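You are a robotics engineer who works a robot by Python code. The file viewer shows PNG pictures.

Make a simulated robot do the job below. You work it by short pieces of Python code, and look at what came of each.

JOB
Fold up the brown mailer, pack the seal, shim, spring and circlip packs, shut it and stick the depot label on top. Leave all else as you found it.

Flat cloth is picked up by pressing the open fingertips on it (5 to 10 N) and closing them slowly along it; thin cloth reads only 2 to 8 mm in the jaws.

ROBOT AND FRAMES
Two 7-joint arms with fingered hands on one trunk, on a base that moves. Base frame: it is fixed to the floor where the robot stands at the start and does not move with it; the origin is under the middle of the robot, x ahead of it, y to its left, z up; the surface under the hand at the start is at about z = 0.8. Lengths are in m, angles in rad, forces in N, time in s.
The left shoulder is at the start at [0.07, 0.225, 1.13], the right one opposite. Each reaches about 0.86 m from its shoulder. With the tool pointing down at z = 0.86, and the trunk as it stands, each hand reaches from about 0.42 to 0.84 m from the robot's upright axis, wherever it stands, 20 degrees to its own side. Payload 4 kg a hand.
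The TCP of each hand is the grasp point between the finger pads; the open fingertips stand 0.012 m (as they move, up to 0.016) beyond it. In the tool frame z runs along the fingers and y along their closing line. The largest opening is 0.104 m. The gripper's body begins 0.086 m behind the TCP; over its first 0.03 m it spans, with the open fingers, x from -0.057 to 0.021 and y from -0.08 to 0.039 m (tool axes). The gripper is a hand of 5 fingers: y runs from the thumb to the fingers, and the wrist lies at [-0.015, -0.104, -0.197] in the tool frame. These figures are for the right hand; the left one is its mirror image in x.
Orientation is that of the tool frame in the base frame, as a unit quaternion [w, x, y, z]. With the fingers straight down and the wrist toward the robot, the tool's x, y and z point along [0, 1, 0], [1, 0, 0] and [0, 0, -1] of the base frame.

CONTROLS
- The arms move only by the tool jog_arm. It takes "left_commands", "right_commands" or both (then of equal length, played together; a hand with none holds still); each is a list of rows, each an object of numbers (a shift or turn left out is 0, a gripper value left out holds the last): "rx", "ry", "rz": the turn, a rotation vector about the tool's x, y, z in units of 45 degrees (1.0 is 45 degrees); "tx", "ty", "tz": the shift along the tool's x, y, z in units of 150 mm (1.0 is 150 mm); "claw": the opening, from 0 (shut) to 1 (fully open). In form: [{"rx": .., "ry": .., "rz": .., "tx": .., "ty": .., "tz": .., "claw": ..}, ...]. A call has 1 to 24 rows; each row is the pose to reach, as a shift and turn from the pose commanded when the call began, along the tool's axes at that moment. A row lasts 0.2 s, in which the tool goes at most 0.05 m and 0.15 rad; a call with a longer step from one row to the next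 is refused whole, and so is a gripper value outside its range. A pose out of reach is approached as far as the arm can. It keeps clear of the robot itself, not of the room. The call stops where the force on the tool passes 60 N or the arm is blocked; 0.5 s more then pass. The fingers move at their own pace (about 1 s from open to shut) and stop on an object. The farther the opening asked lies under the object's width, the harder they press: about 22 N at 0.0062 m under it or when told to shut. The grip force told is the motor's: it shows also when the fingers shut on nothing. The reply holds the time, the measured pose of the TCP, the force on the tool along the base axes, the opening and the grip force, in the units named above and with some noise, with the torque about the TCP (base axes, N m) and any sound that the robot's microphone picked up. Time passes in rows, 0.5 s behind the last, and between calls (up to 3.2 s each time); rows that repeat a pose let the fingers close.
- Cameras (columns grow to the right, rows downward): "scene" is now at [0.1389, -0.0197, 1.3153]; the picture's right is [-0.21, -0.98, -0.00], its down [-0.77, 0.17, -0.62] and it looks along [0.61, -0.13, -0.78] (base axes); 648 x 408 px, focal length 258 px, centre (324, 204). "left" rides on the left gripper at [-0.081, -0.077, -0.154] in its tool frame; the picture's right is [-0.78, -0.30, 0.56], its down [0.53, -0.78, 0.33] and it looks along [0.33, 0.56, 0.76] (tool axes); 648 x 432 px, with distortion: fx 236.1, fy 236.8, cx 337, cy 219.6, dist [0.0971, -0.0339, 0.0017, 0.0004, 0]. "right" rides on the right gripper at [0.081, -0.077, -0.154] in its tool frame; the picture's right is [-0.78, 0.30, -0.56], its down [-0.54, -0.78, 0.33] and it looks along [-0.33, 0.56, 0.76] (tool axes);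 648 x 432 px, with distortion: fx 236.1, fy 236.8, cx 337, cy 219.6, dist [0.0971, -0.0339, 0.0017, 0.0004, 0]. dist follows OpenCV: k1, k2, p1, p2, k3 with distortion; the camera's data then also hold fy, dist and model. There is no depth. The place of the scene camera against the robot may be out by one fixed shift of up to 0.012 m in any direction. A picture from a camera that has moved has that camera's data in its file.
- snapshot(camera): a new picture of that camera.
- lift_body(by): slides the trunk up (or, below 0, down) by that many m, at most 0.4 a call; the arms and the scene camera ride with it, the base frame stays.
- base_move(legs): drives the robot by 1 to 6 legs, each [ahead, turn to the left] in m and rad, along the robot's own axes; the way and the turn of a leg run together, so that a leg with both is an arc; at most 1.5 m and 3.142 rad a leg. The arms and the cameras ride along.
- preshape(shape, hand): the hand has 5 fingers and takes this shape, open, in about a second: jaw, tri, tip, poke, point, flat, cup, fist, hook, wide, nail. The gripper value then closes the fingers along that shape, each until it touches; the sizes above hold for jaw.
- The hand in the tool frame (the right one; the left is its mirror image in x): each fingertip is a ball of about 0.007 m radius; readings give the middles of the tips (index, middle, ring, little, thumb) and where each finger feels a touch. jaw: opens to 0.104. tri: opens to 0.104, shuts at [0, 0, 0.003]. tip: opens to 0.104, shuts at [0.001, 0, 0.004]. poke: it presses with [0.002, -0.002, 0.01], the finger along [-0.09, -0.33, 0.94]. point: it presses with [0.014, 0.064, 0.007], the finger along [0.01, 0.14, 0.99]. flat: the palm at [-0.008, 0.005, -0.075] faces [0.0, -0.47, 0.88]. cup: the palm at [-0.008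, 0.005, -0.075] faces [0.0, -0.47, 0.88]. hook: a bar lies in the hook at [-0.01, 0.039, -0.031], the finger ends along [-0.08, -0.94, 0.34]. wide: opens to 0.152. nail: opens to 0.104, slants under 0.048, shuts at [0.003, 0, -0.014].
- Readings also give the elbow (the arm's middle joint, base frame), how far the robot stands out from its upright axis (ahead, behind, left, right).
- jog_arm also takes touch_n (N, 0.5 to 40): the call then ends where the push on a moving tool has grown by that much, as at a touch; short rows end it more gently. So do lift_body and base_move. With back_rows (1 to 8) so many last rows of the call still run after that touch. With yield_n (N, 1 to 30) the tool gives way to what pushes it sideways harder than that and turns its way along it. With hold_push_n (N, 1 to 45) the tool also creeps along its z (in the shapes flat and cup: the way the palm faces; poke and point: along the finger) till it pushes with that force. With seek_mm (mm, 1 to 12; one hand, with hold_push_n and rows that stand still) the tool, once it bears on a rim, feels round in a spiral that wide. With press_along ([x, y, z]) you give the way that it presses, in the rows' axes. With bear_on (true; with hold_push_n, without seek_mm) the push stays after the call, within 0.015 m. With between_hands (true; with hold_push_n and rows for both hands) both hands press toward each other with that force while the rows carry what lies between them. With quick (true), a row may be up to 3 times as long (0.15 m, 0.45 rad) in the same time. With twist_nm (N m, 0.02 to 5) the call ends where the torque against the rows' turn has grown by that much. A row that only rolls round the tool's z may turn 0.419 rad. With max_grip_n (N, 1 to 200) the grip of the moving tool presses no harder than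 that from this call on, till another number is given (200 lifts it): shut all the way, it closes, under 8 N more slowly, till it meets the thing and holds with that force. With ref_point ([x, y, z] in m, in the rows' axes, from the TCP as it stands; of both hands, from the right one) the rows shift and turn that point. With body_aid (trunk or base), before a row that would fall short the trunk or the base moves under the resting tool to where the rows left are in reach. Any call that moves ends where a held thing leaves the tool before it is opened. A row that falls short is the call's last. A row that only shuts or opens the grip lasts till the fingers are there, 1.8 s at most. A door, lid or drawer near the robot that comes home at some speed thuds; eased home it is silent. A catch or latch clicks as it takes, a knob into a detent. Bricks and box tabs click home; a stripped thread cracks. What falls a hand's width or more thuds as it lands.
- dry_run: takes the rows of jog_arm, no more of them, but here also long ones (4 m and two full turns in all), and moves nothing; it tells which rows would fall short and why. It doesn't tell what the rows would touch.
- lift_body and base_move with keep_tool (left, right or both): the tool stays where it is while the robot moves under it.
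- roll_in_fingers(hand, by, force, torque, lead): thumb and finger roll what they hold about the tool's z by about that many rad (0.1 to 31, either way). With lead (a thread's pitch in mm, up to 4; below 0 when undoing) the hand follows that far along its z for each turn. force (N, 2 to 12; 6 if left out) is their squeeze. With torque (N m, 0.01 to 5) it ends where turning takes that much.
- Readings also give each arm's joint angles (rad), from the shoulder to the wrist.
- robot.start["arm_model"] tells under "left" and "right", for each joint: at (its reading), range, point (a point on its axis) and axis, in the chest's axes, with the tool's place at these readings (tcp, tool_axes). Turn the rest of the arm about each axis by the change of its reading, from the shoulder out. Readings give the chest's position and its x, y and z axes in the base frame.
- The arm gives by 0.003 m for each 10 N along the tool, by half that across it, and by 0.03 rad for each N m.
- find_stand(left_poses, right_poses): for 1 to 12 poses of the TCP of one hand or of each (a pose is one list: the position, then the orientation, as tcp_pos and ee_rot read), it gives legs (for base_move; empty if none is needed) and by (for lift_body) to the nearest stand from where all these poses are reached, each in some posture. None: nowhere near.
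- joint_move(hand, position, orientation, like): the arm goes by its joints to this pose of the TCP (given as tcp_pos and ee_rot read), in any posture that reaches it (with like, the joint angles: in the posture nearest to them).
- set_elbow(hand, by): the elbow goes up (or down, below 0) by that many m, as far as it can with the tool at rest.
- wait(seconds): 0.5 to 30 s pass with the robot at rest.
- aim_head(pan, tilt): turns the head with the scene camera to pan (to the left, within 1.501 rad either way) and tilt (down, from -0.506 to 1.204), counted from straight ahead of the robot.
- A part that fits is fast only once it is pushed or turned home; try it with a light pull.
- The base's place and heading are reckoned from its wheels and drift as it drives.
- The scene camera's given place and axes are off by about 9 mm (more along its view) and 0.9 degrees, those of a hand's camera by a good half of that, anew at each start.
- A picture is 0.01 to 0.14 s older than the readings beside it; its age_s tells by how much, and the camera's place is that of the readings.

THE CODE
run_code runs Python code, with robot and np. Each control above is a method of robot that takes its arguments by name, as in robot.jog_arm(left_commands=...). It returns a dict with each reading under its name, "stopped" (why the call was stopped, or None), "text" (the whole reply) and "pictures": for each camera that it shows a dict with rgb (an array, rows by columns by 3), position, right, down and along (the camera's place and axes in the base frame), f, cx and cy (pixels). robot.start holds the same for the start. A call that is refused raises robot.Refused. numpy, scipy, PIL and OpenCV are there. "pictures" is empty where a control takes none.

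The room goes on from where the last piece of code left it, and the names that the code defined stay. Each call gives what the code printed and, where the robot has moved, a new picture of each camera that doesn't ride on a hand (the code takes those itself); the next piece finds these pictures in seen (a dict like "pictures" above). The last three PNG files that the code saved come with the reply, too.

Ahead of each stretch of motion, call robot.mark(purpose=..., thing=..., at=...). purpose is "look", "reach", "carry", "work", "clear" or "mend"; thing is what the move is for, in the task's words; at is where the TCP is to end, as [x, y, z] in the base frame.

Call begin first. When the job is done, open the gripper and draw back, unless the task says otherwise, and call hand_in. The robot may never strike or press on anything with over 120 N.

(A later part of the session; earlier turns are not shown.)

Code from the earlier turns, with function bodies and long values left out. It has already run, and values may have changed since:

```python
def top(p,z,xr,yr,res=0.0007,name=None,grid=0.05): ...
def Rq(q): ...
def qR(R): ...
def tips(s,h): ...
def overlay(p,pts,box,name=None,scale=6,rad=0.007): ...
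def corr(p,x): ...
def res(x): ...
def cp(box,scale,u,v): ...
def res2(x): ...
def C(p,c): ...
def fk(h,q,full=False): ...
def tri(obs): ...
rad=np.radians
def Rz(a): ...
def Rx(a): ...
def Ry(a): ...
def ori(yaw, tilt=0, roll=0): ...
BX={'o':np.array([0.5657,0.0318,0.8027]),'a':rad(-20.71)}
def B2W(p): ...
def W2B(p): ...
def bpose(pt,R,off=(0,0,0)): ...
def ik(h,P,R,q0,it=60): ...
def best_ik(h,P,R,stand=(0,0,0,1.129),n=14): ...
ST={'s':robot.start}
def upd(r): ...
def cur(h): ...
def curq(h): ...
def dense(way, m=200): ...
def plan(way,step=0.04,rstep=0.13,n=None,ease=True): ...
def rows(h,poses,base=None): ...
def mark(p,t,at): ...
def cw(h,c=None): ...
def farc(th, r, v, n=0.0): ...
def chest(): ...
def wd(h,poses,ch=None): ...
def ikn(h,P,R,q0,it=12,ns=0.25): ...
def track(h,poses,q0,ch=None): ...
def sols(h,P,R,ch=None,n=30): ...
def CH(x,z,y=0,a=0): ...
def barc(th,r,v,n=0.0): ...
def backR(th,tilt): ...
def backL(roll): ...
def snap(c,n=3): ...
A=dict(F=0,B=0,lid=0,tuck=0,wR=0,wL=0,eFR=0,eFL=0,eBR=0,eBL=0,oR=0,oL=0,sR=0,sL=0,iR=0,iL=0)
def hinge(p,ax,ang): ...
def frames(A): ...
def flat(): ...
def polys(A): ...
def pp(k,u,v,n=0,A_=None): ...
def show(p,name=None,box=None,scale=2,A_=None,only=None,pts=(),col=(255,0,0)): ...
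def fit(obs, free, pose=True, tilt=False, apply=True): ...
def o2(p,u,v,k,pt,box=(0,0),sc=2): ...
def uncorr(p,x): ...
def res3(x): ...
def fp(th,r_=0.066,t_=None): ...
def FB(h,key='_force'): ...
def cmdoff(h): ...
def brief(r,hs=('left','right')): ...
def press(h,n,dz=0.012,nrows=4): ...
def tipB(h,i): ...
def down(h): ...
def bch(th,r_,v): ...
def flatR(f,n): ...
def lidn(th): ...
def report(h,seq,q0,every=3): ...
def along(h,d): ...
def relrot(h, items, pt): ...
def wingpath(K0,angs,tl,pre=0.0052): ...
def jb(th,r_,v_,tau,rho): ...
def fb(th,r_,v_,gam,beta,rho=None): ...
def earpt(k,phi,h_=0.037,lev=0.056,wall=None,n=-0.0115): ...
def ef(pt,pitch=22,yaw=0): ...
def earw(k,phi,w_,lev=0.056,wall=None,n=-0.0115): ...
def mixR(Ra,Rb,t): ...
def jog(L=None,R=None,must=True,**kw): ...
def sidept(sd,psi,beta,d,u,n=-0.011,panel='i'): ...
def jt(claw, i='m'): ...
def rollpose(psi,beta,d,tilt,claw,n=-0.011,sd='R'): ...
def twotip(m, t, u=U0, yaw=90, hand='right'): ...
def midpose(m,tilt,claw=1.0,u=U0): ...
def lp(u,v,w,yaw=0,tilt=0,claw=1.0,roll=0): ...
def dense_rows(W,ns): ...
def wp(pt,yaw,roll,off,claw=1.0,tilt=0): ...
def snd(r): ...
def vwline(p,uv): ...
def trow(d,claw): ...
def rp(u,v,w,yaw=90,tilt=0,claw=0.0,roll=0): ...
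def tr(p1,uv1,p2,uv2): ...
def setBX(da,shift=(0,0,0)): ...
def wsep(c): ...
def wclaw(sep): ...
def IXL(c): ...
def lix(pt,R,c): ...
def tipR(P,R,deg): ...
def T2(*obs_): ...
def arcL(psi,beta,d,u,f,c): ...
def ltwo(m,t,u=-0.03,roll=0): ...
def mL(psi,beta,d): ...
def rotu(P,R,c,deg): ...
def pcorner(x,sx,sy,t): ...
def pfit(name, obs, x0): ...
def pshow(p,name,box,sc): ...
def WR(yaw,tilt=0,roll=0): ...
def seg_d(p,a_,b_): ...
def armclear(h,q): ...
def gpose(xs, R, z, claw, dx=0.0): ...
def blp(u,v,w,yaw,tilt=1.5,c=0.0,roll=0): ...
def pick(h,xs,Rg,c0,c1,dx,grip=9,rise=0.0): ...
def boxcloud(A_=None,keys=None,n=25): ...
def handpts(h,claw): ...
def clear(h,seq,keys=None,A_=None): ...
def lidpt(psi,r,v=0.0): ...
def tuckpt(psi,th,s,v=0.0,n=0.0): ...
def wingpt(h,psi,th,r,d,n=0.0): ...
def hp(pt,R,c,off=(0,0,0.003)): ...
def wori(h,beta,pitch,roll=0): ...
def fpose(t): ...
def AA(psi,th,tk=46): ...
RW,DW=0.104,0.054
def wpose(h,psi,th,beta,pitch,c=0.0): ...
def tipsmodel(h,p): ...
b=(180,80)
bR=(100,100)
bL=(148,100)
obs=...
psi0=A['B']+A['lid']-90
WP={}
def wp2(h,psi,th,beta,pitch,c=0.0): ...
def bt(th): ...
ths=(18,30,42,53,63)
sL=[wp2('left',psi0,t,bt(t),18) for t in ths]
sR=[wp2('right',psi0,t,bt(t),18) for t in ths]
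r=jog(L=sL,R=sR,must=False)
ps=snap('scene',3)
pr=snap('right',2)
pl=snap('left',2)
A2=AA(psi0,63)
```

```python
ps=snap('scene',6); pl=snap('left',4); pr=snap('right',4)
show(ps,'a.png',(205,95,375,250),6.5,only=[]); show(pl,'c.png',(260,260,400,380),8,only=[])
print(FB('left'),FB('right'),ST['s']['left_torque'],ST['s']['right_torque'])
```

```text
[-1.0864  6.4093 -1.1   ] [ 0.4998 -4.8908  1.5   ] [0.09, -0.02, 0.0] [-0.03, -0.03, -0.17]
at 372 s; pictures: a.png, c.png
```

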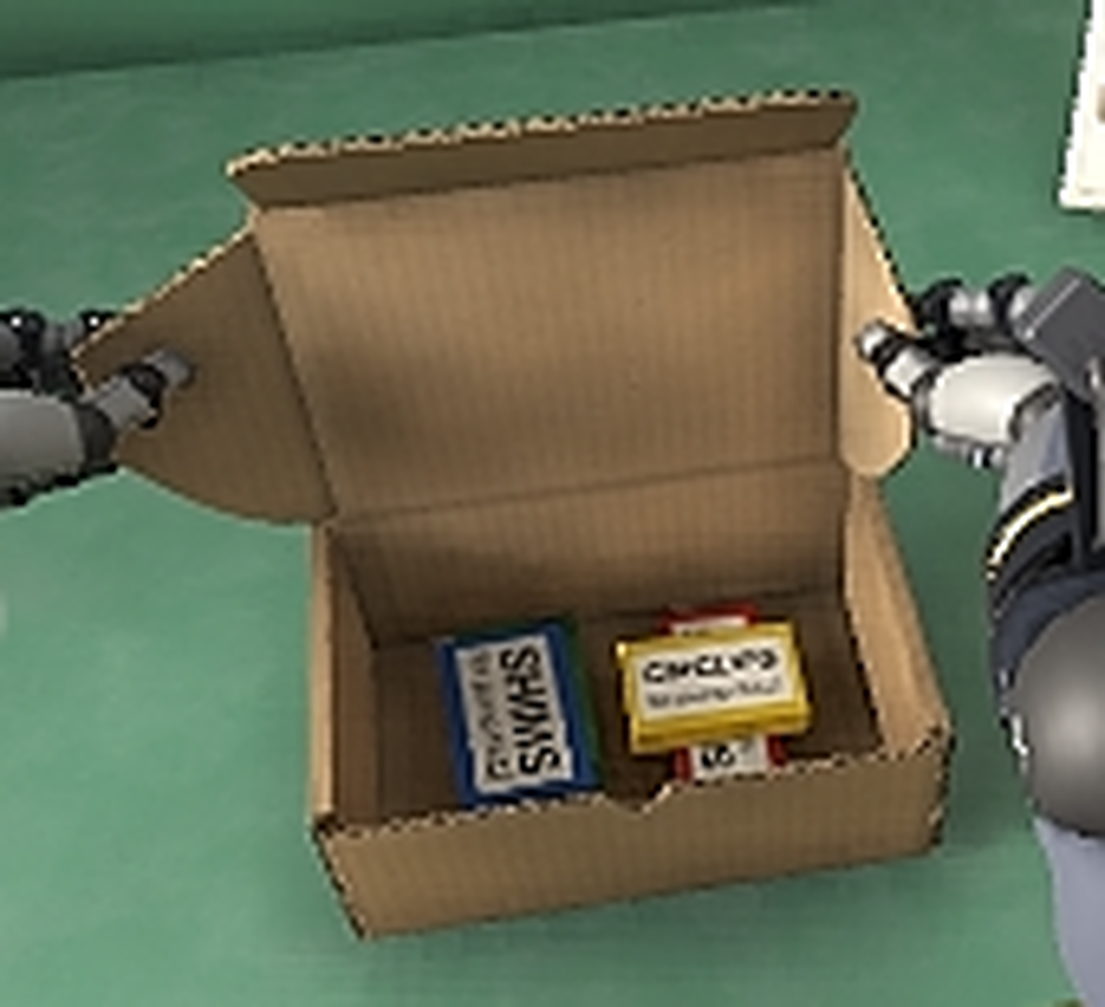

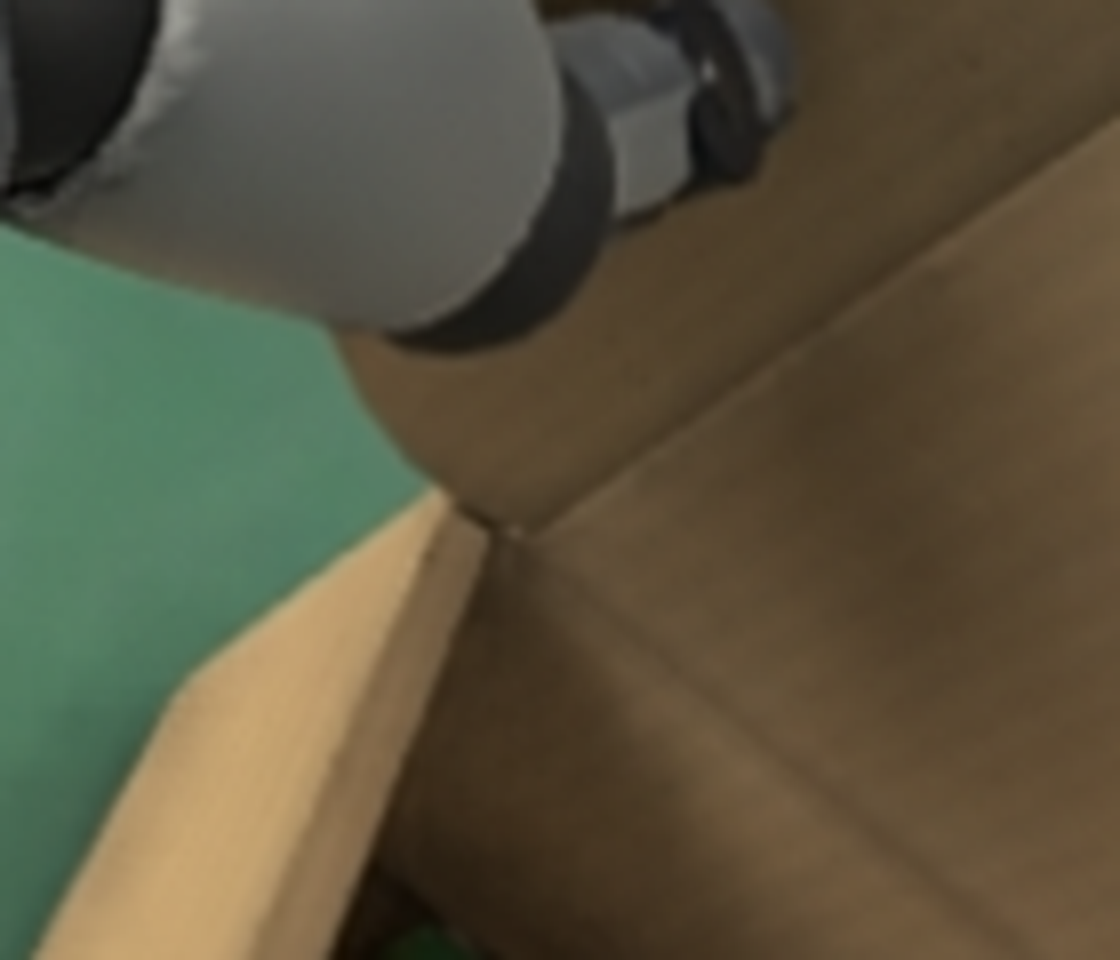

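```python
b=(205,95); s_=6.5
obs=[o2(ps,928,848,'base',(-0.078,-0.1155),b,s_),o2(ps,362,937,'base',(-0.078,0.1155),b,s_),o2(ps,838,459,'lid',(0.159,-0.106),b,s_),o2(ps,843,146,'lid',(0.309,-0.106),b,s_),
     o2(ps,70,355,'wL',(0.275,0.18),b,s_),o2(ps,335,524,'lid',(0.159,0.106),b,s_),o2(ps,250,214,'lid',(0.309,0.106),b,s_),o2(ps,632,793,'F',(-0.159,0),b,s_),o2(ps,915,330,'wR',(0.275,-0.18),b,s_),
     o2(pr,371,292,'lid',(0.309,-0.106),bR,2.4),o2(pr,549,410,'wR',(0.275,-0.18),bR,2.4),
     o2(pl,434,322,'wL',(0.275,0.18),bL,2.4),o2(pl,682,358,'lid',(0.309,0.106),bL,2.4),o2(pl,520,535,'lid',(0.159,0.106),(260,260),8)]
A['wL']=25; A['wR']=75
x=fit(obs,['lid','wR','wL'],tilt=True,apply=False)
x=fit(obs,['lid','wR','wL']); print(BX,np.degrees(BX['a']))
show(ps,'a.png',(205,95,375,250),5.5,only=['base','F','B','lid','tuck','wL','wR','sL','sR']); show(pl,'c.png',(260,260,400,380),7,only=['wL','sL','oL','lid'])
for h in ('left','right'):
    print(h,W2B(tips(ST['s'],h)).round(4).tolist(),FB(h))
```

```text
shift [-0.0128 -0.0198 -0.0049] yaw,pitch,roll [ 7.3 -1.5  0.3] {'lid': np.float64(-7.2), 'wR': np.float64(78.8), 'wL': np.float64(17.9)} res [-1.7  0.2  0.2 -0.9 -0.8  0.2 -0.6  0.6 -0.1 -0.4  0.5 -0.4 -0.2 -0.3  0.1 -0.3  0.2  2.1 -0.6  2.3 -0.6 -0.4  2.4  0.2 -0.4  2.4  0.3  0.5]
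shift [-0.0174 -0.0193 -0.    ] yaw,pitch,roll [ 7.1  0.  -0. ] {'lid': np.float64(-5.3), 'wR': np.float64(77.7), 'wL': np.float64(18.3)} res [-1.3  0.2 -0.4 -0.7 -0.7 -0.  -0.8  0.3 -0.9 -0.1  0.2 -0.5 -1.  -0.3 -0.4 -1.1  0.7  2.  -4.2  2.2 -0.8 -0.3  1.6  0.2  1.3  2.2  0.6  1.1]
{'o': array([ 0.5754, -0.0502,  0.8033]), 'a': np.float64(-0.060029503994610406)} -3.4394372251548924
left [[0.0681, 0.154, 0.1883], [0.0653, 0.1587, 0.1723], [0.0639, 0.1687, 0.1575], [0.054, 0.1804, 0.1462], [0.0556, 0.1468, 0.1831]] [-0.2901  6.4943 -1.1   ]
right [[0.0315, -0.122, 0.1909], [0.0246, -0.1232, 0.1755], [0.0173, -0.1275, 0.1612], [0.0038, -0.1339, 0.1501], [0.0207, -0.1104, 0.1864]] [-0.1053 -4.9152  1.5   ]
at 372 s; pictures: a.png, c.png
```

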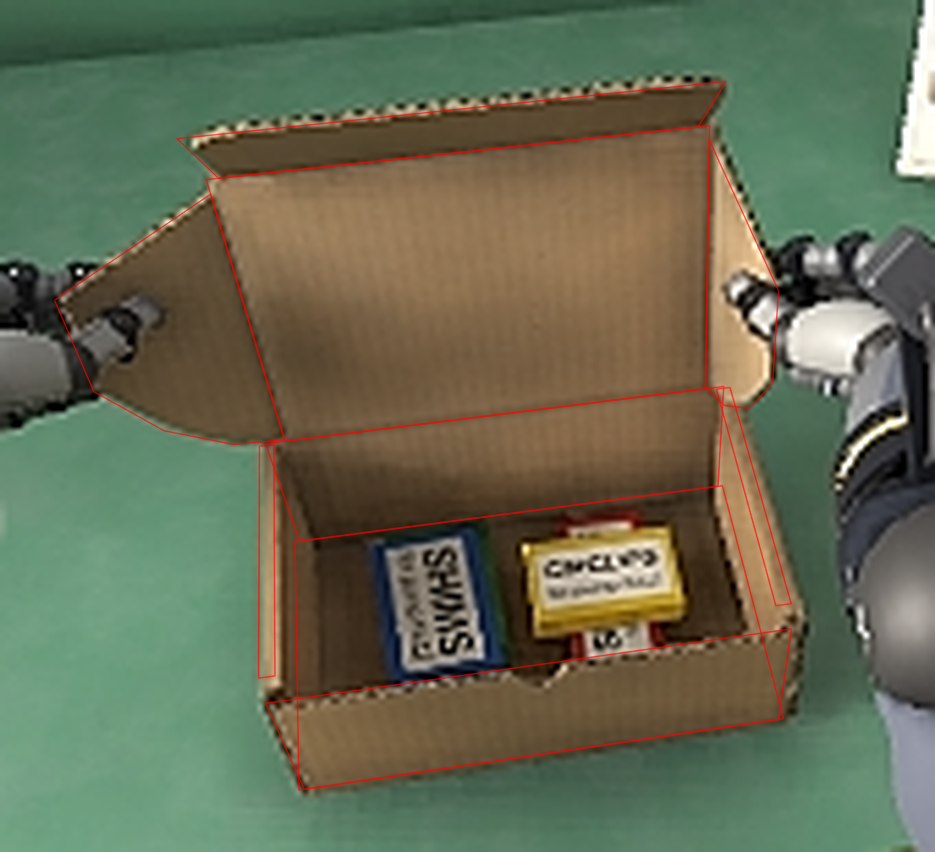

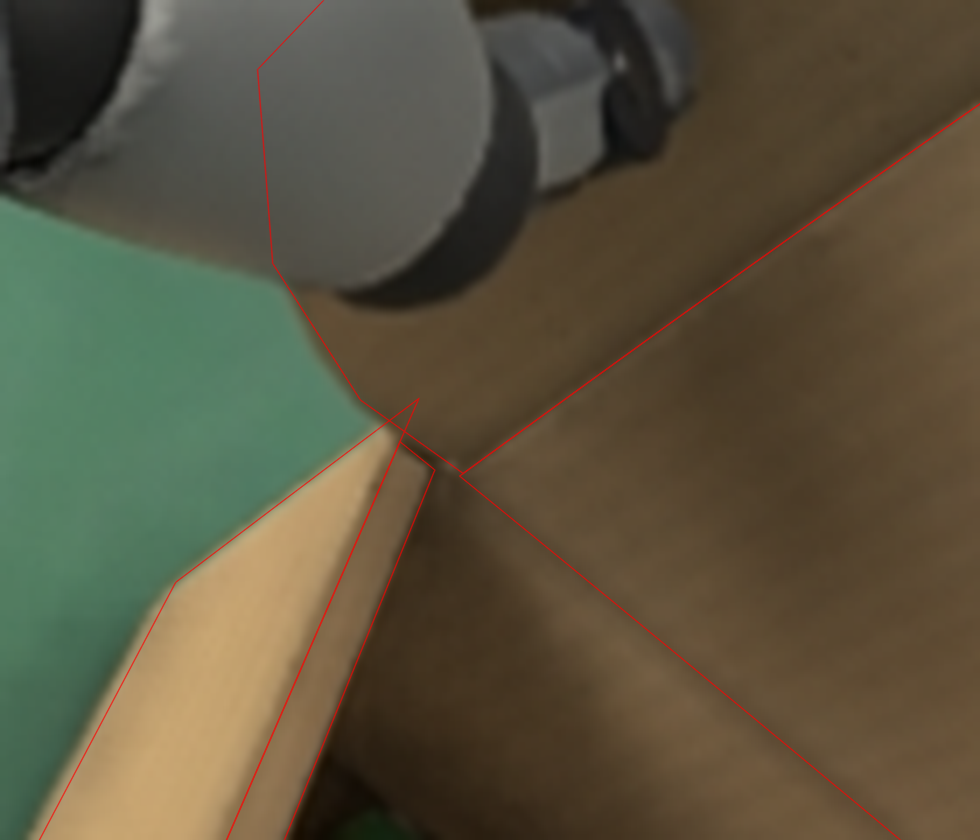

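```python
psi=A['B']+A['lid']-90
def wstate(h,psi):
    P,R=cur(h); c=W2B(P+R@[0,0,0.003]); sg=1 if h=='left' else -1; rel=c-lidpt(psi,0,sg*0.106); p=rad(psi)
    r_=rel@[-np.sin(p),0,np.cos(p)]; fw=rel@[-np.cos(p),0,-np.sin(p)]; return (r_,np.hypot(fw,rel[1]),np.degrees(np.arctan2(fw,sg*rel[1])))
WP={h:wstate(h,psi) for h in ('left','right')}; print(WP)
PLc,RL=cur('left'); PLc=PLc+cmdoff('left'); PRc,RR=cur('right'); PRc=PRc+cmdoff('right'); print(cmdoff('left'),cmdoff('right'))
r_,d_,t0=WP['left']
sL=[(PLc+B2W(wingpt('left',psi,t0+dt,r_,d_))-B2W(wingpt('left',psi,t0,r_,d_)),RL,0.0) for dt in (0,6,12,18,24)]
r=jog(L=sL,R=[(PRc,RR,0.0)]*5,max_grip_n=16,touch_n=6,must=False); snd(r); print(ST['s']['left_torque'],ST['s']['right_torque'])
ps=snap('scene',4); pl=snap('left',3); A2=dict(A); A2['wL']+=24
show(ps,'a.png',(205,95,375,250),5.5,A_=A2,only=['base','F','B','lid','tuck','wL','wR']); show(pl,'c.png',(230,200,450,400),4.5,A_=A2,only=['wL','lid'])
```

```text
{'left': (np.float64(0.10152483179519903), np.float64(0.04807141661490689), np.float64(17.192842554914407)), 'right': (np.float64(0.10287258866511254), np.float64(0.053356260436913494), np.float64(77.45955231346149))}
[-0.0004 -0.0048  0.0012] [ 0.0022  0.003  -0.0003]
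t 373.1 stopped: 
  left W [0.6268 0.0916 0.99  ] B [0.0428 0.1446 0.1867] FB [ 0.6  5.5 -1.6] w 0.0008 q [ 0.27  0.36 -0.46  1.94 -0.08 -0.77  1.91] elb [0.18 0.34 0.92]
  right W [ 0.5929 -0.1707  0.9897] B [ 0.0247 -0.1192  0.1864] FB [ 0.7 -5.8  1.2] w 0.0004 q [ 0.01 -0.1  -0.11  2.1  -0.37 -0.82  1.61] elb [ 0.1  -0.19  0.89]
  * left_touch [[-0.0044, 0.0, 0.0034], [0.0117, 0.0003, 0.003], None, None, [0.0007, -0.0032, 0.0015]]
  * right_touch [[0.0085, 0.0034, 0.0058], [-0.0086, 0.0028, 0.008], None, None, [0.0006, -0.0044, -0.0018]]
SOUND: []
[0.04, -0.04, 0.03] [-0.03, 0.05, -0.2]
at 373 s; pictures: scene, a.png, c.png
```

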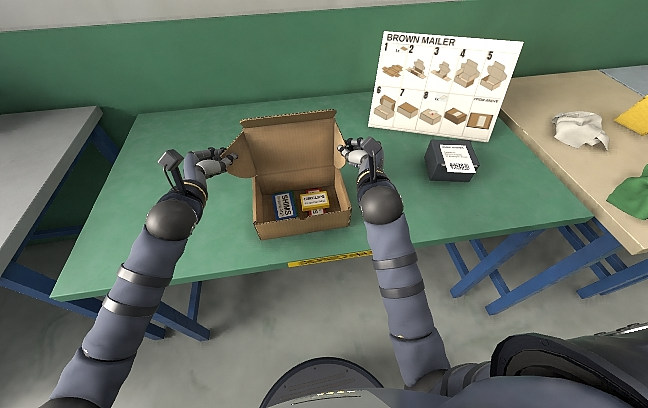

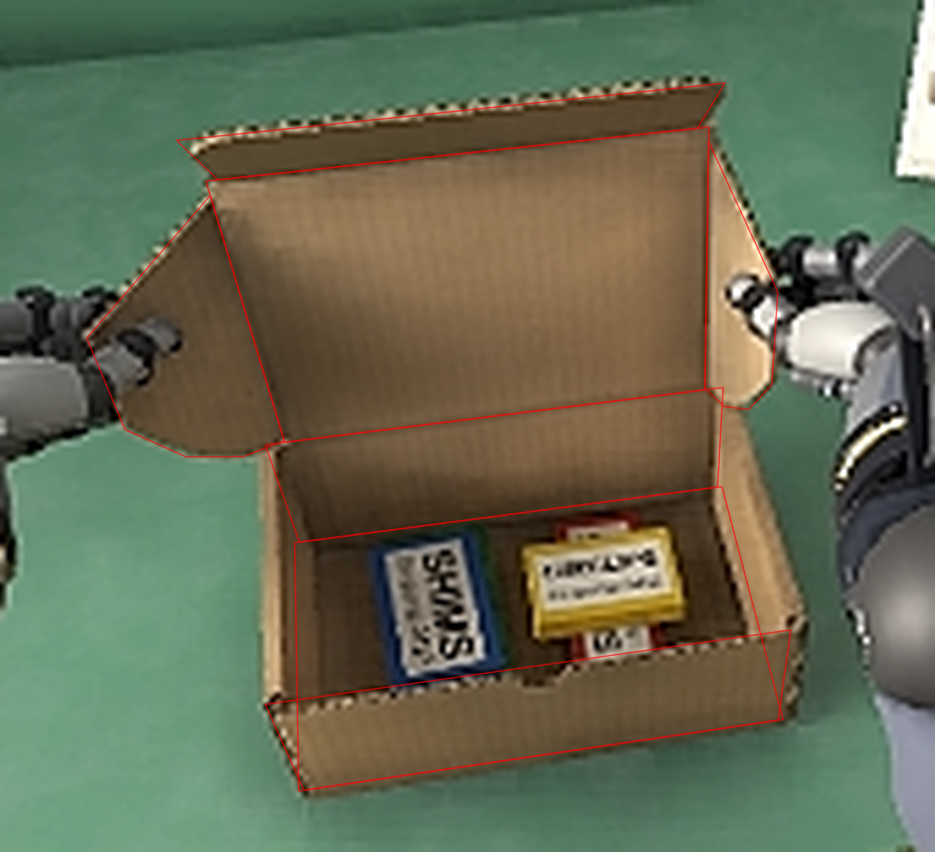

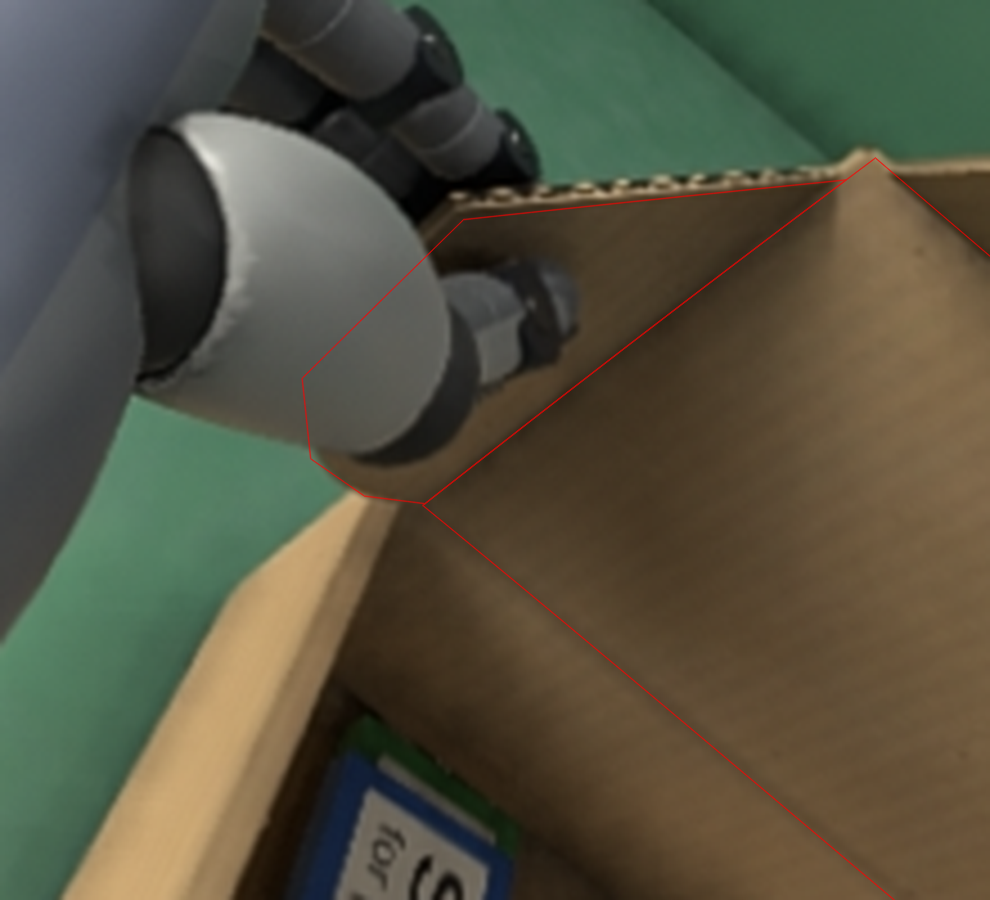

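```python
def beta_of(h):
    R=Rz(-BX['a'])@cur(h)[1]; z=R[:,2]; return np.degrees(np.arctan2(z[0],abs(z[1]))),np.degrees(np.arcsin(-z[2]))
print(beta_of('left'),beta_of('right'))
WP={h:wstate(h,psi) for h in ('left','right')}; print(WP)
OF={h:cmdoff(h) for h in ('left','right')}; print(OF)
def wp3(h,psi,th,beta,pitch,c=0.0):
    p=hp(wingpt(h,psi,th,WP[h][0],WP[h][1]),wori(h,beta,pitch),c); return (p[0]+OF[h],p[1],c)
bL0,bR0=beta_of('left')[0],beta_of('right')[0]
sL=[wp3('left',psi,t,b_,18) for t,b_ in ((50,bL0),(60,bL0),(70,bL0),(79,bL0+1),(86,bL0+4),(92,bL0+7),(97,bL0+9))]
sR=[wp3('right',psi,t,b_,18) for t,b_ in ((78,bR0),(78,bR0+2),(78,bR0+5),(80,bR0+9),(86,bR0+14),(92,bR0+19),(97,bR0+23))]
jog(L=sL,R=sR,dry=True)
r=jog(L=sL,R=sR,must=False); snd(r); print(ST['s']['left_torque'],ST['s']['right_torque'])
ps=snap('scene',4); pl=snap('left',3); pr=snap('right',3); A2=AA(psi,97)
show(ps,'a.png',(205,95,375,250),5.5,A_=A2,only=['base','F','B','lid','tuck','wL','wR']); show(pr,'b.png',(100,100,500,432),2.4,A_=A2,only=['lid','tuck','wR','wL','sR']); show(pl,'c.png',(148,100,548,432),2.4,A_=A2,only=['lid','tuck','wR','wL','sL'])
```

```text
(np.float64(42.33538351221761), np.float64(17.78602894824969)) (np.float64(56.97593042304243), np.float64(17.989534450877397))
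{'left': (np.float64(0.10377734120112982), np.float64(0.04886186909472749), np.float64(41.631738732377826)), 'right': (np.float64(0.10282953722239913), np.float64(0.05141508814660369), np.float64(76.87655950742368))}
{'left': array([ 0.0003, -0.005 , -0.0016]), 'right': array([ 0.0003,  0.003 , -0.0002])}
7 rows: every row is in reach
t 376.1 stopped: 
  left W [0.6088 0.054  0.9896] B [0.0271 0.106  0.1863] FB [-0.6 12.3 -0.9] w 0.0017 q [ 0.22  0.16 -0.54  1.98 -0.47 -0.97  2.04] elb [0.17 0.27 0.9 ]
  right W [ 0.593  -0.155   0.9884] B [ 0.0238 -0.1036  0.1851] FB [  0.7 -12.1  -0.1] w 0.0028 q [ 0.33  0.2  -0.72  1.94 -0.86 -1.54  2.46] elb [ 0.19 -0.28  0.92]
  * left_touch [[-0.0063, 0.0016, 0.0045], [0.0086, 0.0024, 0.0096], None, None, [-0.0004, -0.0112, -0.021]]
  * right_touch [[0.008, 0.0049, 0.0063], [-0.0062, 0.0057, 0.0103], None, None, [0.0014, -0.0092, -0.0114]]
SOUND: []
[0.14, -0.06, 0.48] [-0.11, 0.11, -0.56]
at 376 s; pictures: scene, a.png, b.png, c.png
```

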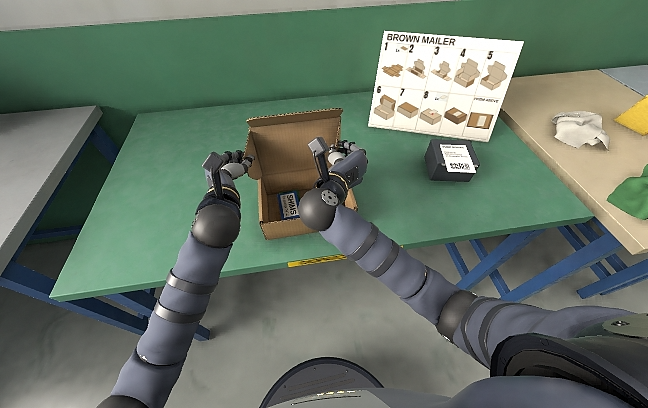

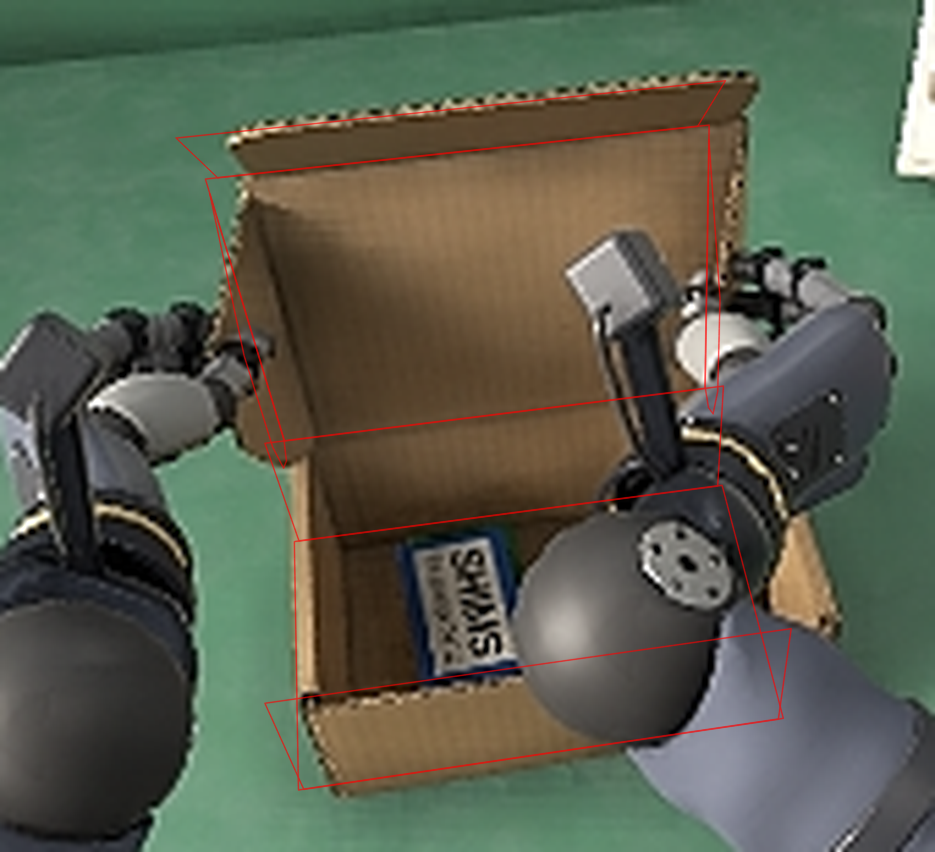

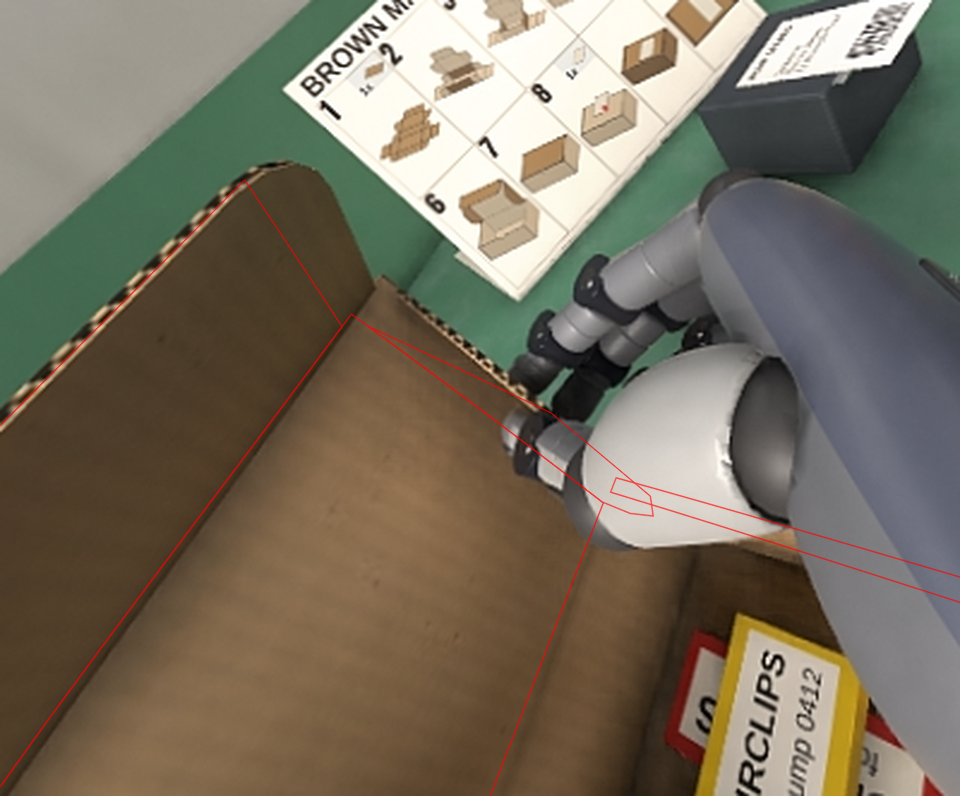

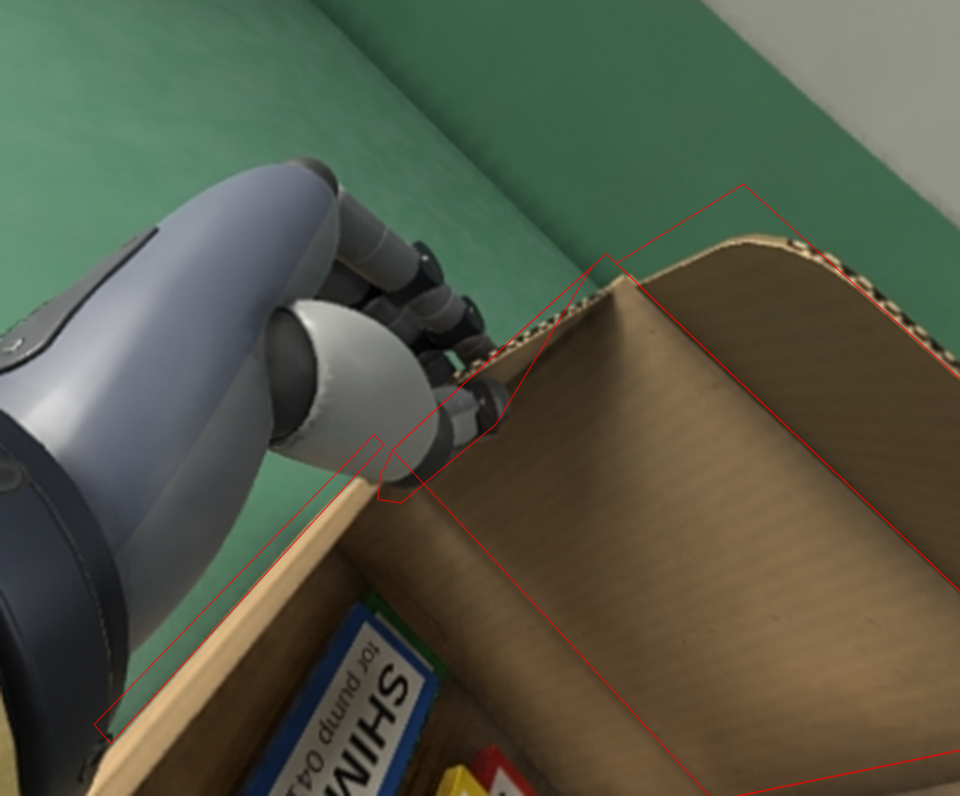

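```python
show(ps,'a.png',(205,95,375,250),6.5,only=[]); show(pl,'c.png',(148,100,648,432),2.2,only=[]);show(pr,'b.png',(0,100,500,432),2.2,only=[])
```

```text
at 376 s; pictures: a.png, c.png, b.png
```

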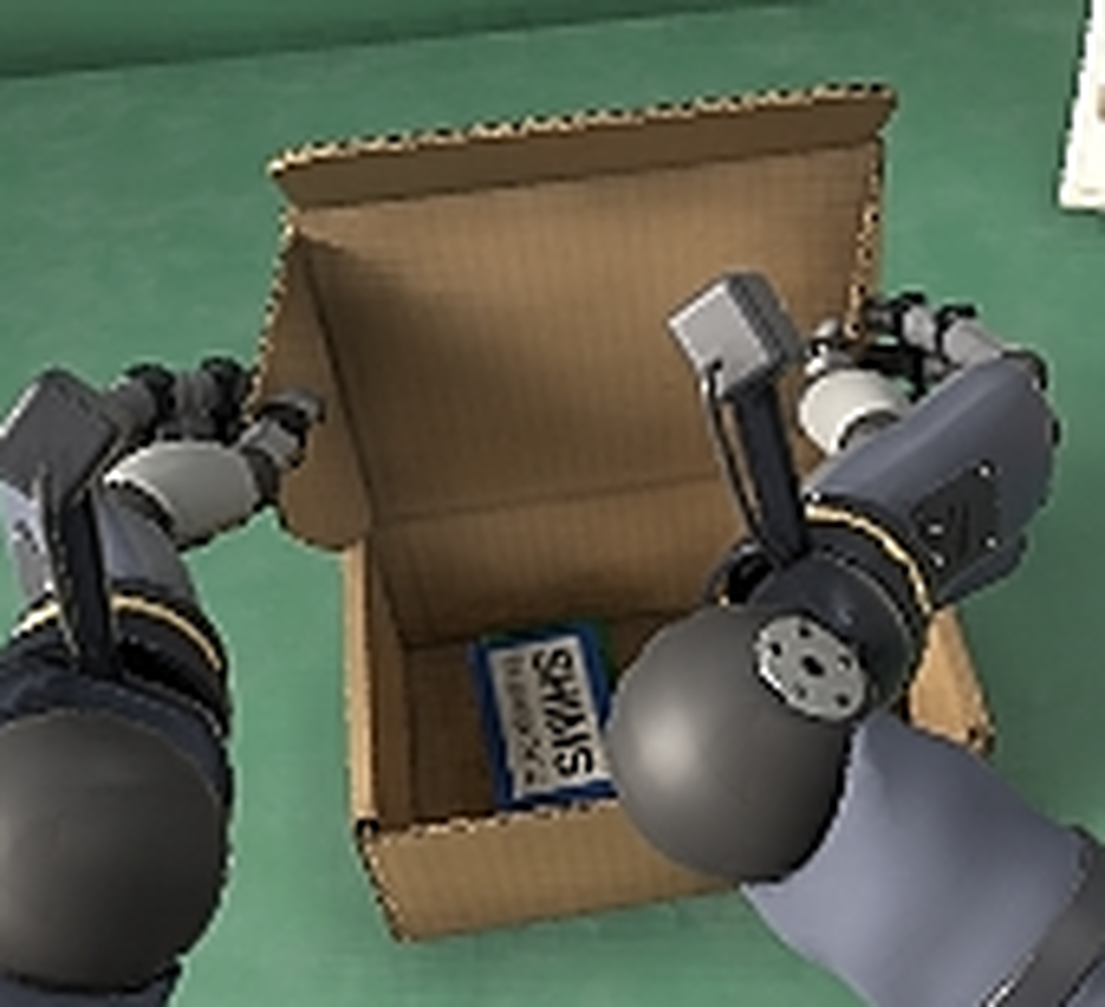

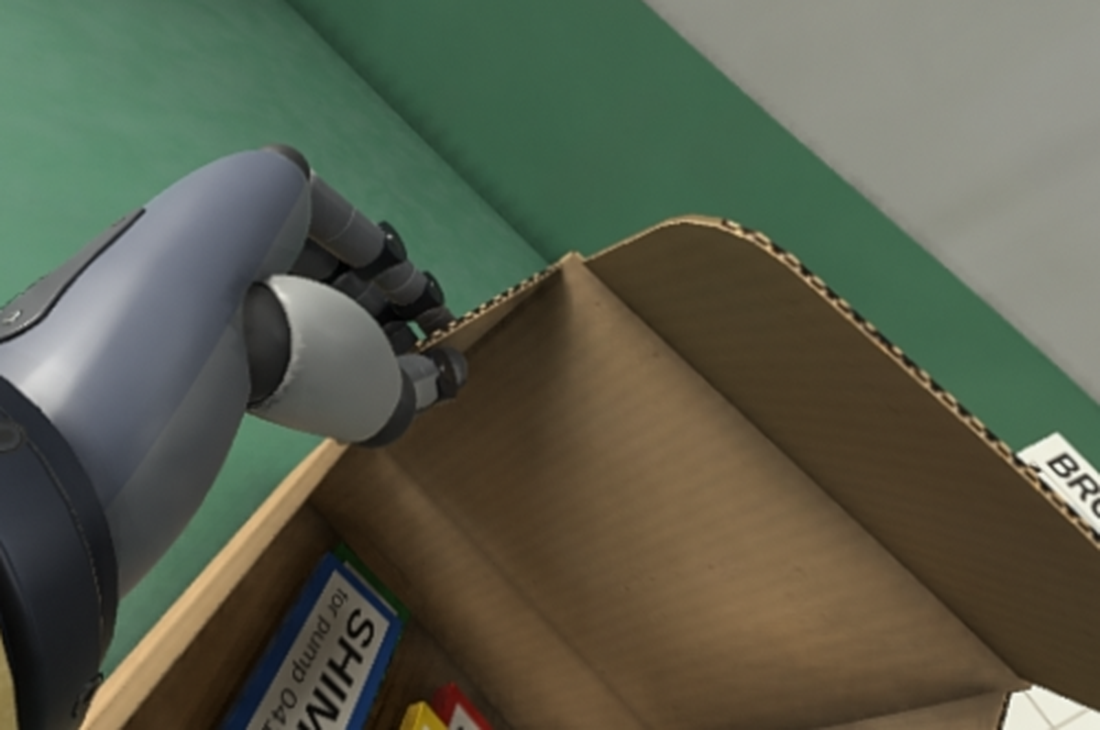

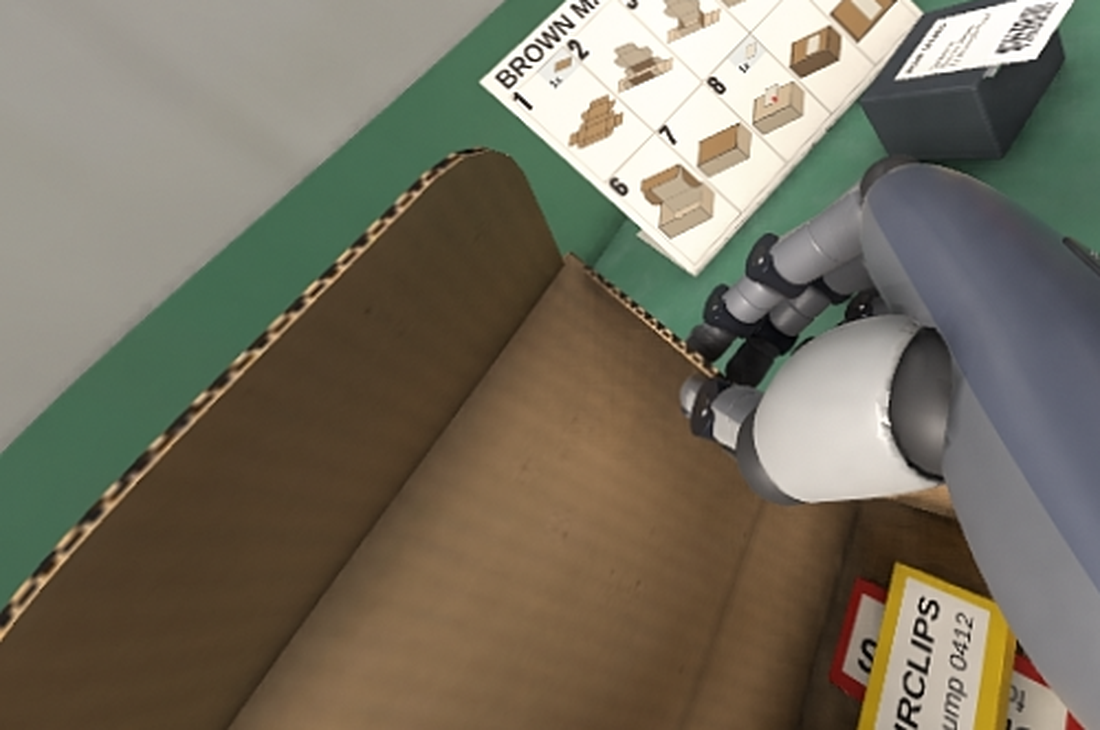

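```python
b=(205,95); s_=6.5
obs=[o2(ps,400,940,'base',(-0.078,0.1155),b,s_),o2(ps,883,138,'lid',(0.309,-0.106),b,s_),o2(ps,372,526,'lid',(0.159,0.106),b,s_),o2(ps,293,211,'lid',(0.309,0.106),b,s_),o2(ps,250,398,'wL',(0.275,0.18),b,s_),o2(ps,853,338,'wR',(0.275,-0.18),b,s_),o2(ps,365,835,'F',(-0.159,0.1155),b,s_),
     o2(pr,570,254,'lid',(0.309,-0.106),(0,100),2.2),o2(pr,720,375,'wR',(0.275,-0.18),(0,100),2.2),
     o2(pl,572,254,'lid',(0.309,0.106),(148,100),2.2),o2(pl,1028,686,'lid',(0.309,-0.106),(148,100),2.2),o2(pl,418,348,'wL',(0.275,0.18),(148,100),2.2)]
A['wL']=72; A['wR']=105
x=fit(obs,['lid','wR','wL'],tilt=True,apply=False)
x=fit(obs,['lid','wR','wL']); print(BX,np.degrees(BX['a'])); psi=A['B']+A['lid']-90
show(ps,'a.png',(205,95,375,250),5.5,only=['base','F','B','lid','tuck','wL','wR','sL','sR'])
for h in ('left','right'):
    print(h,W2B(tips(ST['s'],h)).round(4).tolist(),FB(h),wstate(h,psi),beta_of(h),cmdoff(h)); print(ST['s'][h+'_fingertips'])
```

```text
shift [-0.0015 -0.0173 -0.0039] yaw,pitch,roll [-0.8 -1.  -1. ] {'lid': np.float64(-7.8), 'wR': np.float64(107.3), 'wL': np.float64(73.4)} res [ 0.4 -1.1 -1.1  1.   1.  -0.4 -0.9  0.2 -1.2  3.7 -0.3  1.3 -1.1  0.2 -1.9  1.8 -0.7 -0.6  1.   3.6 -0.3  1.4  0.4  0. ]
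shift [-0.0043 -0.0147 -0.    ] yaw,pitch,roll [0.7 0.  0. ] {'lid': np.float64(-6.3), 'wR': np.float64(108.2), 'wL': np.float64(72.3)} res [-0.2 -0.5 -1.2  0.7 -0.4 -0.2 -1.6 -0.  -2.   3.9 -0.3  1.1 -1.2  0.1 -3.   1.6 -1.3 -0.9  3.4  2.2  0.5  0.8  0.2  0.2]
{'o': array([ 0.5711, -0.0649,  0.8033]), 'a': np.float64(-0.04717578071502066)} -2.702973130205345
left [[0.0397, 0.1213, 0.1896], [0.0336, 0.1243, 0.1741], [0.0318, 0.1346, 0.1614], [0.0195, 0.1439, 0.1504], [0.0281, 0.1122, 0.1867]] [-0.4802 12.291  -0.9   ] (np.float64(0.1022120603438253), np.float64(0.046437198925475466), np.float64(74.01183232411012)) (np.float64(51.97850188235284), np.float64(18.50272958971432)) [-0.0006 -0.0092 -0.0004]
[[-0.0049, 0.0053, 0.0042], [0.0119, 0.0039, 0.0028], [0.0265, 0.0108, -0.0005], [0.0418, 0.0105, -0.0116], [-0.0011, -0.009, 0.0018]]
right [[0.0331, -0.0955, 0.1904], [0.0279, -0.0963, 0.1746], [0.0174, -0.0938, 0.16], [0.0024, -0.0948, 0.149], [0.0273, -0.0805, 0.1861]] [  0.5706 -12.0865  -0.1   ] (np.float64(0.10073234169621291), np.float64(0.05288298181418906), np.float64(109.26525729563046)) (np.float64(81.55651118552508), np.float64(18.42033271727365)) [-0.0002  0.0064  0.0011]
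[[0.0069, 0.0075, 0.004], [-0.0097, 0.0075, 0.004], [-0.0268, 0.0035, -0.0009], [-0.0419, 0.0022, -0.0117], [0.0017, -0.0082, 0.002]]
at 376 s; pictures: scene, a.png
```

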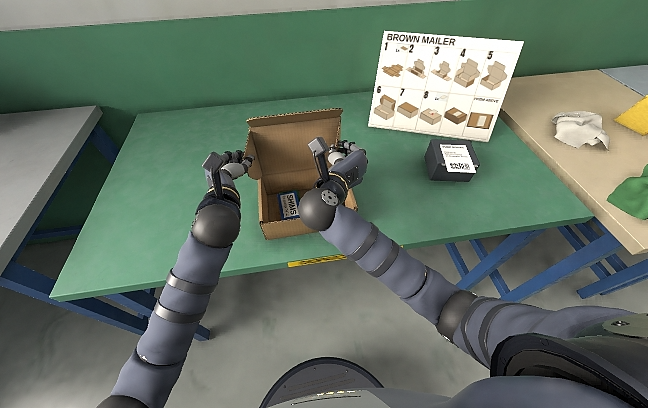

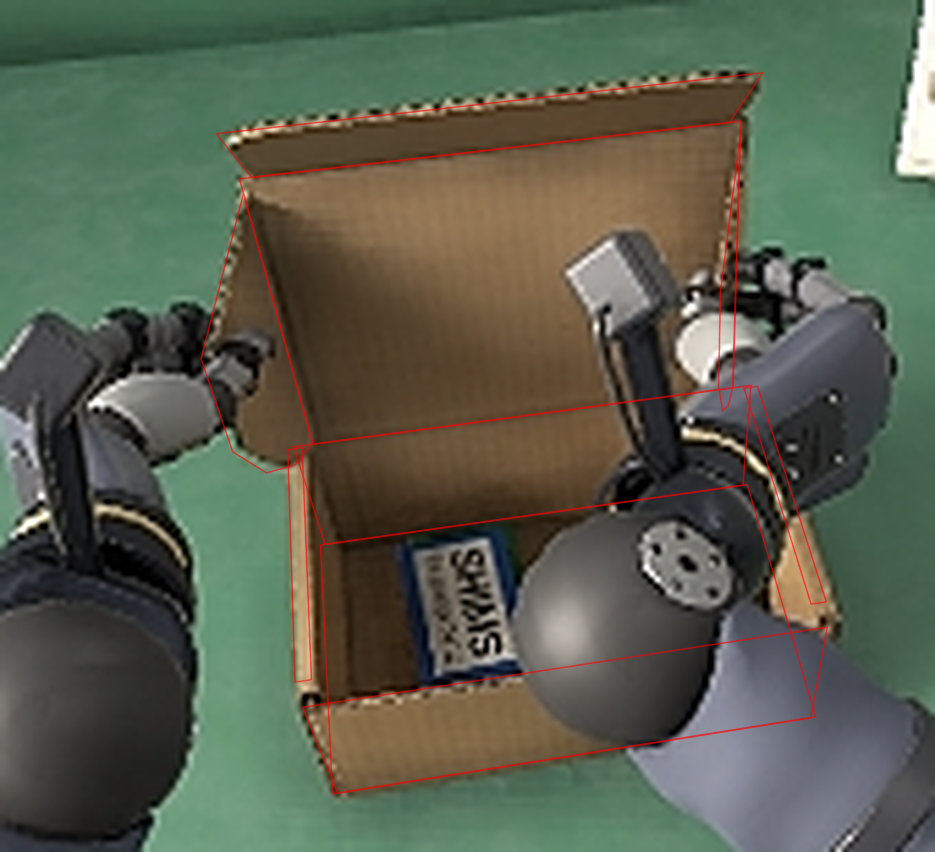

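```python
def ixoff(h,c): return np.array([-0.0056,0.0072+0.075*c,0.004]) if h=='left' else np.array([0.006,0.0073+0.052*c,0.0038])
def wfp(h,psi,th,beta,pitch,c,r_,d_,n=0.007,give=0.0024):
    P,R=bpose(wingpt(h,psi,th,r_,d_,n-give),wori(h,beta,pitch),ixoff(h,c)); return (P,R,c)
CL,CR=0.17,0.25
sL=[wfp('left',psi,t,b_,18,c,0.1085,0.043,n,g) for t,b_,c,n,g in ((74,52,0.06,0.005,0.006),(78,53,0.12,0.006,0.003),(84,54,CL,0.007,0.0024),(90,55,CL,0.007,0.0024),(95,56,CL,0.007,0.0024),(98,57,CL,0.007,0.0024))]
sR=[wfp('right',psi,t,b_,18,c,0.109,0.047,n,g) for t,b_,c,n,g in ((107,80,0.085,0.005,0.005),(104,76,0.17,0.006,0.003),(101,71,CR,0.007,0.0024),(99,65,CR,0.007,0.0024),(98,60,CR,0.007,0.0024),(98,57,CR,0.007,0.0024))]
print([W2B(p[0]).round(4).tolist() for p in sL]); print([W2B(p[0]).round(4).tolist() for p in sR])
r=jog(L=sL,R=sR,must=False); snd(r); print(ST['s']['left_torque'],ST['s']['right_torque'])
for h in ('left','right'): print(h,W2B(tips(ST['s'],h)).round(4).tolist())
ps=snap('scene',4); pl=snap('left',3); pr=snap('right',3); A2=AA(psi,98)
show(ps,'a.png',(205,95,375,250),5.5,A_=A2,only=['base','F','B','lid','tuck','wL','wR']); show(pr,'b.png',(100,100,500,432),2.4,A_=A2,only=['lid','tuck','wR','wL','sR']); show(pl,'c.png',(148,100,548,432),2.4,A_=A2,only=['lid','tuck','wR','wL','sL'])
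```

```text
[[0.0261, 0.1111, 0.1874], [0.0236, 0.1083, 0.1874], [0.0208, 0.1022, 0.1874], [0.0203, 0.0974, 0.1874], [0.0203, 0.0934, 0.1875], [0.0205, 0.0909, 0.1875]]
[[0.0269, -0.0817, 0.1876], [0.0237, -0.0832, 0.1877], [0.0205, -0.0841, 0.1877], [0.0186, -0.0871, 0.1877], [0.0172, -0.0892, 0.1877], [0.0165, -0.09, 0.1877]]
t 377.8 stopped: 
  left W [0.5948 0.0275 0.9912] B [0.0193 0.0934 0.1879] FB [-0.7  2.5 -1.6] w 0.0315 q [ 0.3   0.18 -0.73  1.97 -0.61 -1.13  2.26] elb [0.19 0.28 0.91]
  right W [ 0.5818 -0.1578  0.9915] B [ 0.0151 -0.0923  0.1882] FB [-0.4 -2.2  0.3] w 0.028 q [ 0.26  0.55 -0.65  2.13 -0.46 -1.13  2.41] elb [ 0.16 -0.39  0.95]
  * left_touch [[-0.0077, 0.0188, 0.0064], [0.0099, 0.0165, 0.0061], None, None, None]
  * right_touch [[0.0078, 0.0241, 0.011], None, None, None, None]
SOUND: []
[-0.01, -0.01, 0.03] [-0.01, 0.02, -0.05]
left [[0.0376, 0.1105, 0.1932], [0.0325, 0.1107, 0.1766], [0.0243, 0.1158, 0.1621], [0.0122, 0.1251, 0.1512], [0.0106, 0.0745, 0.1873]]
right [[0.0319, -0.1086, 0.1922], [0.0269, -0.1094, 0.1772], [0.021, -0.1123, 0.1623], [0.007, -0.1235, 0.1523], [0.0055, -0.0737, 0.1878]]
at 378 s; pictures: scene, a.png, b.png, c.png
```

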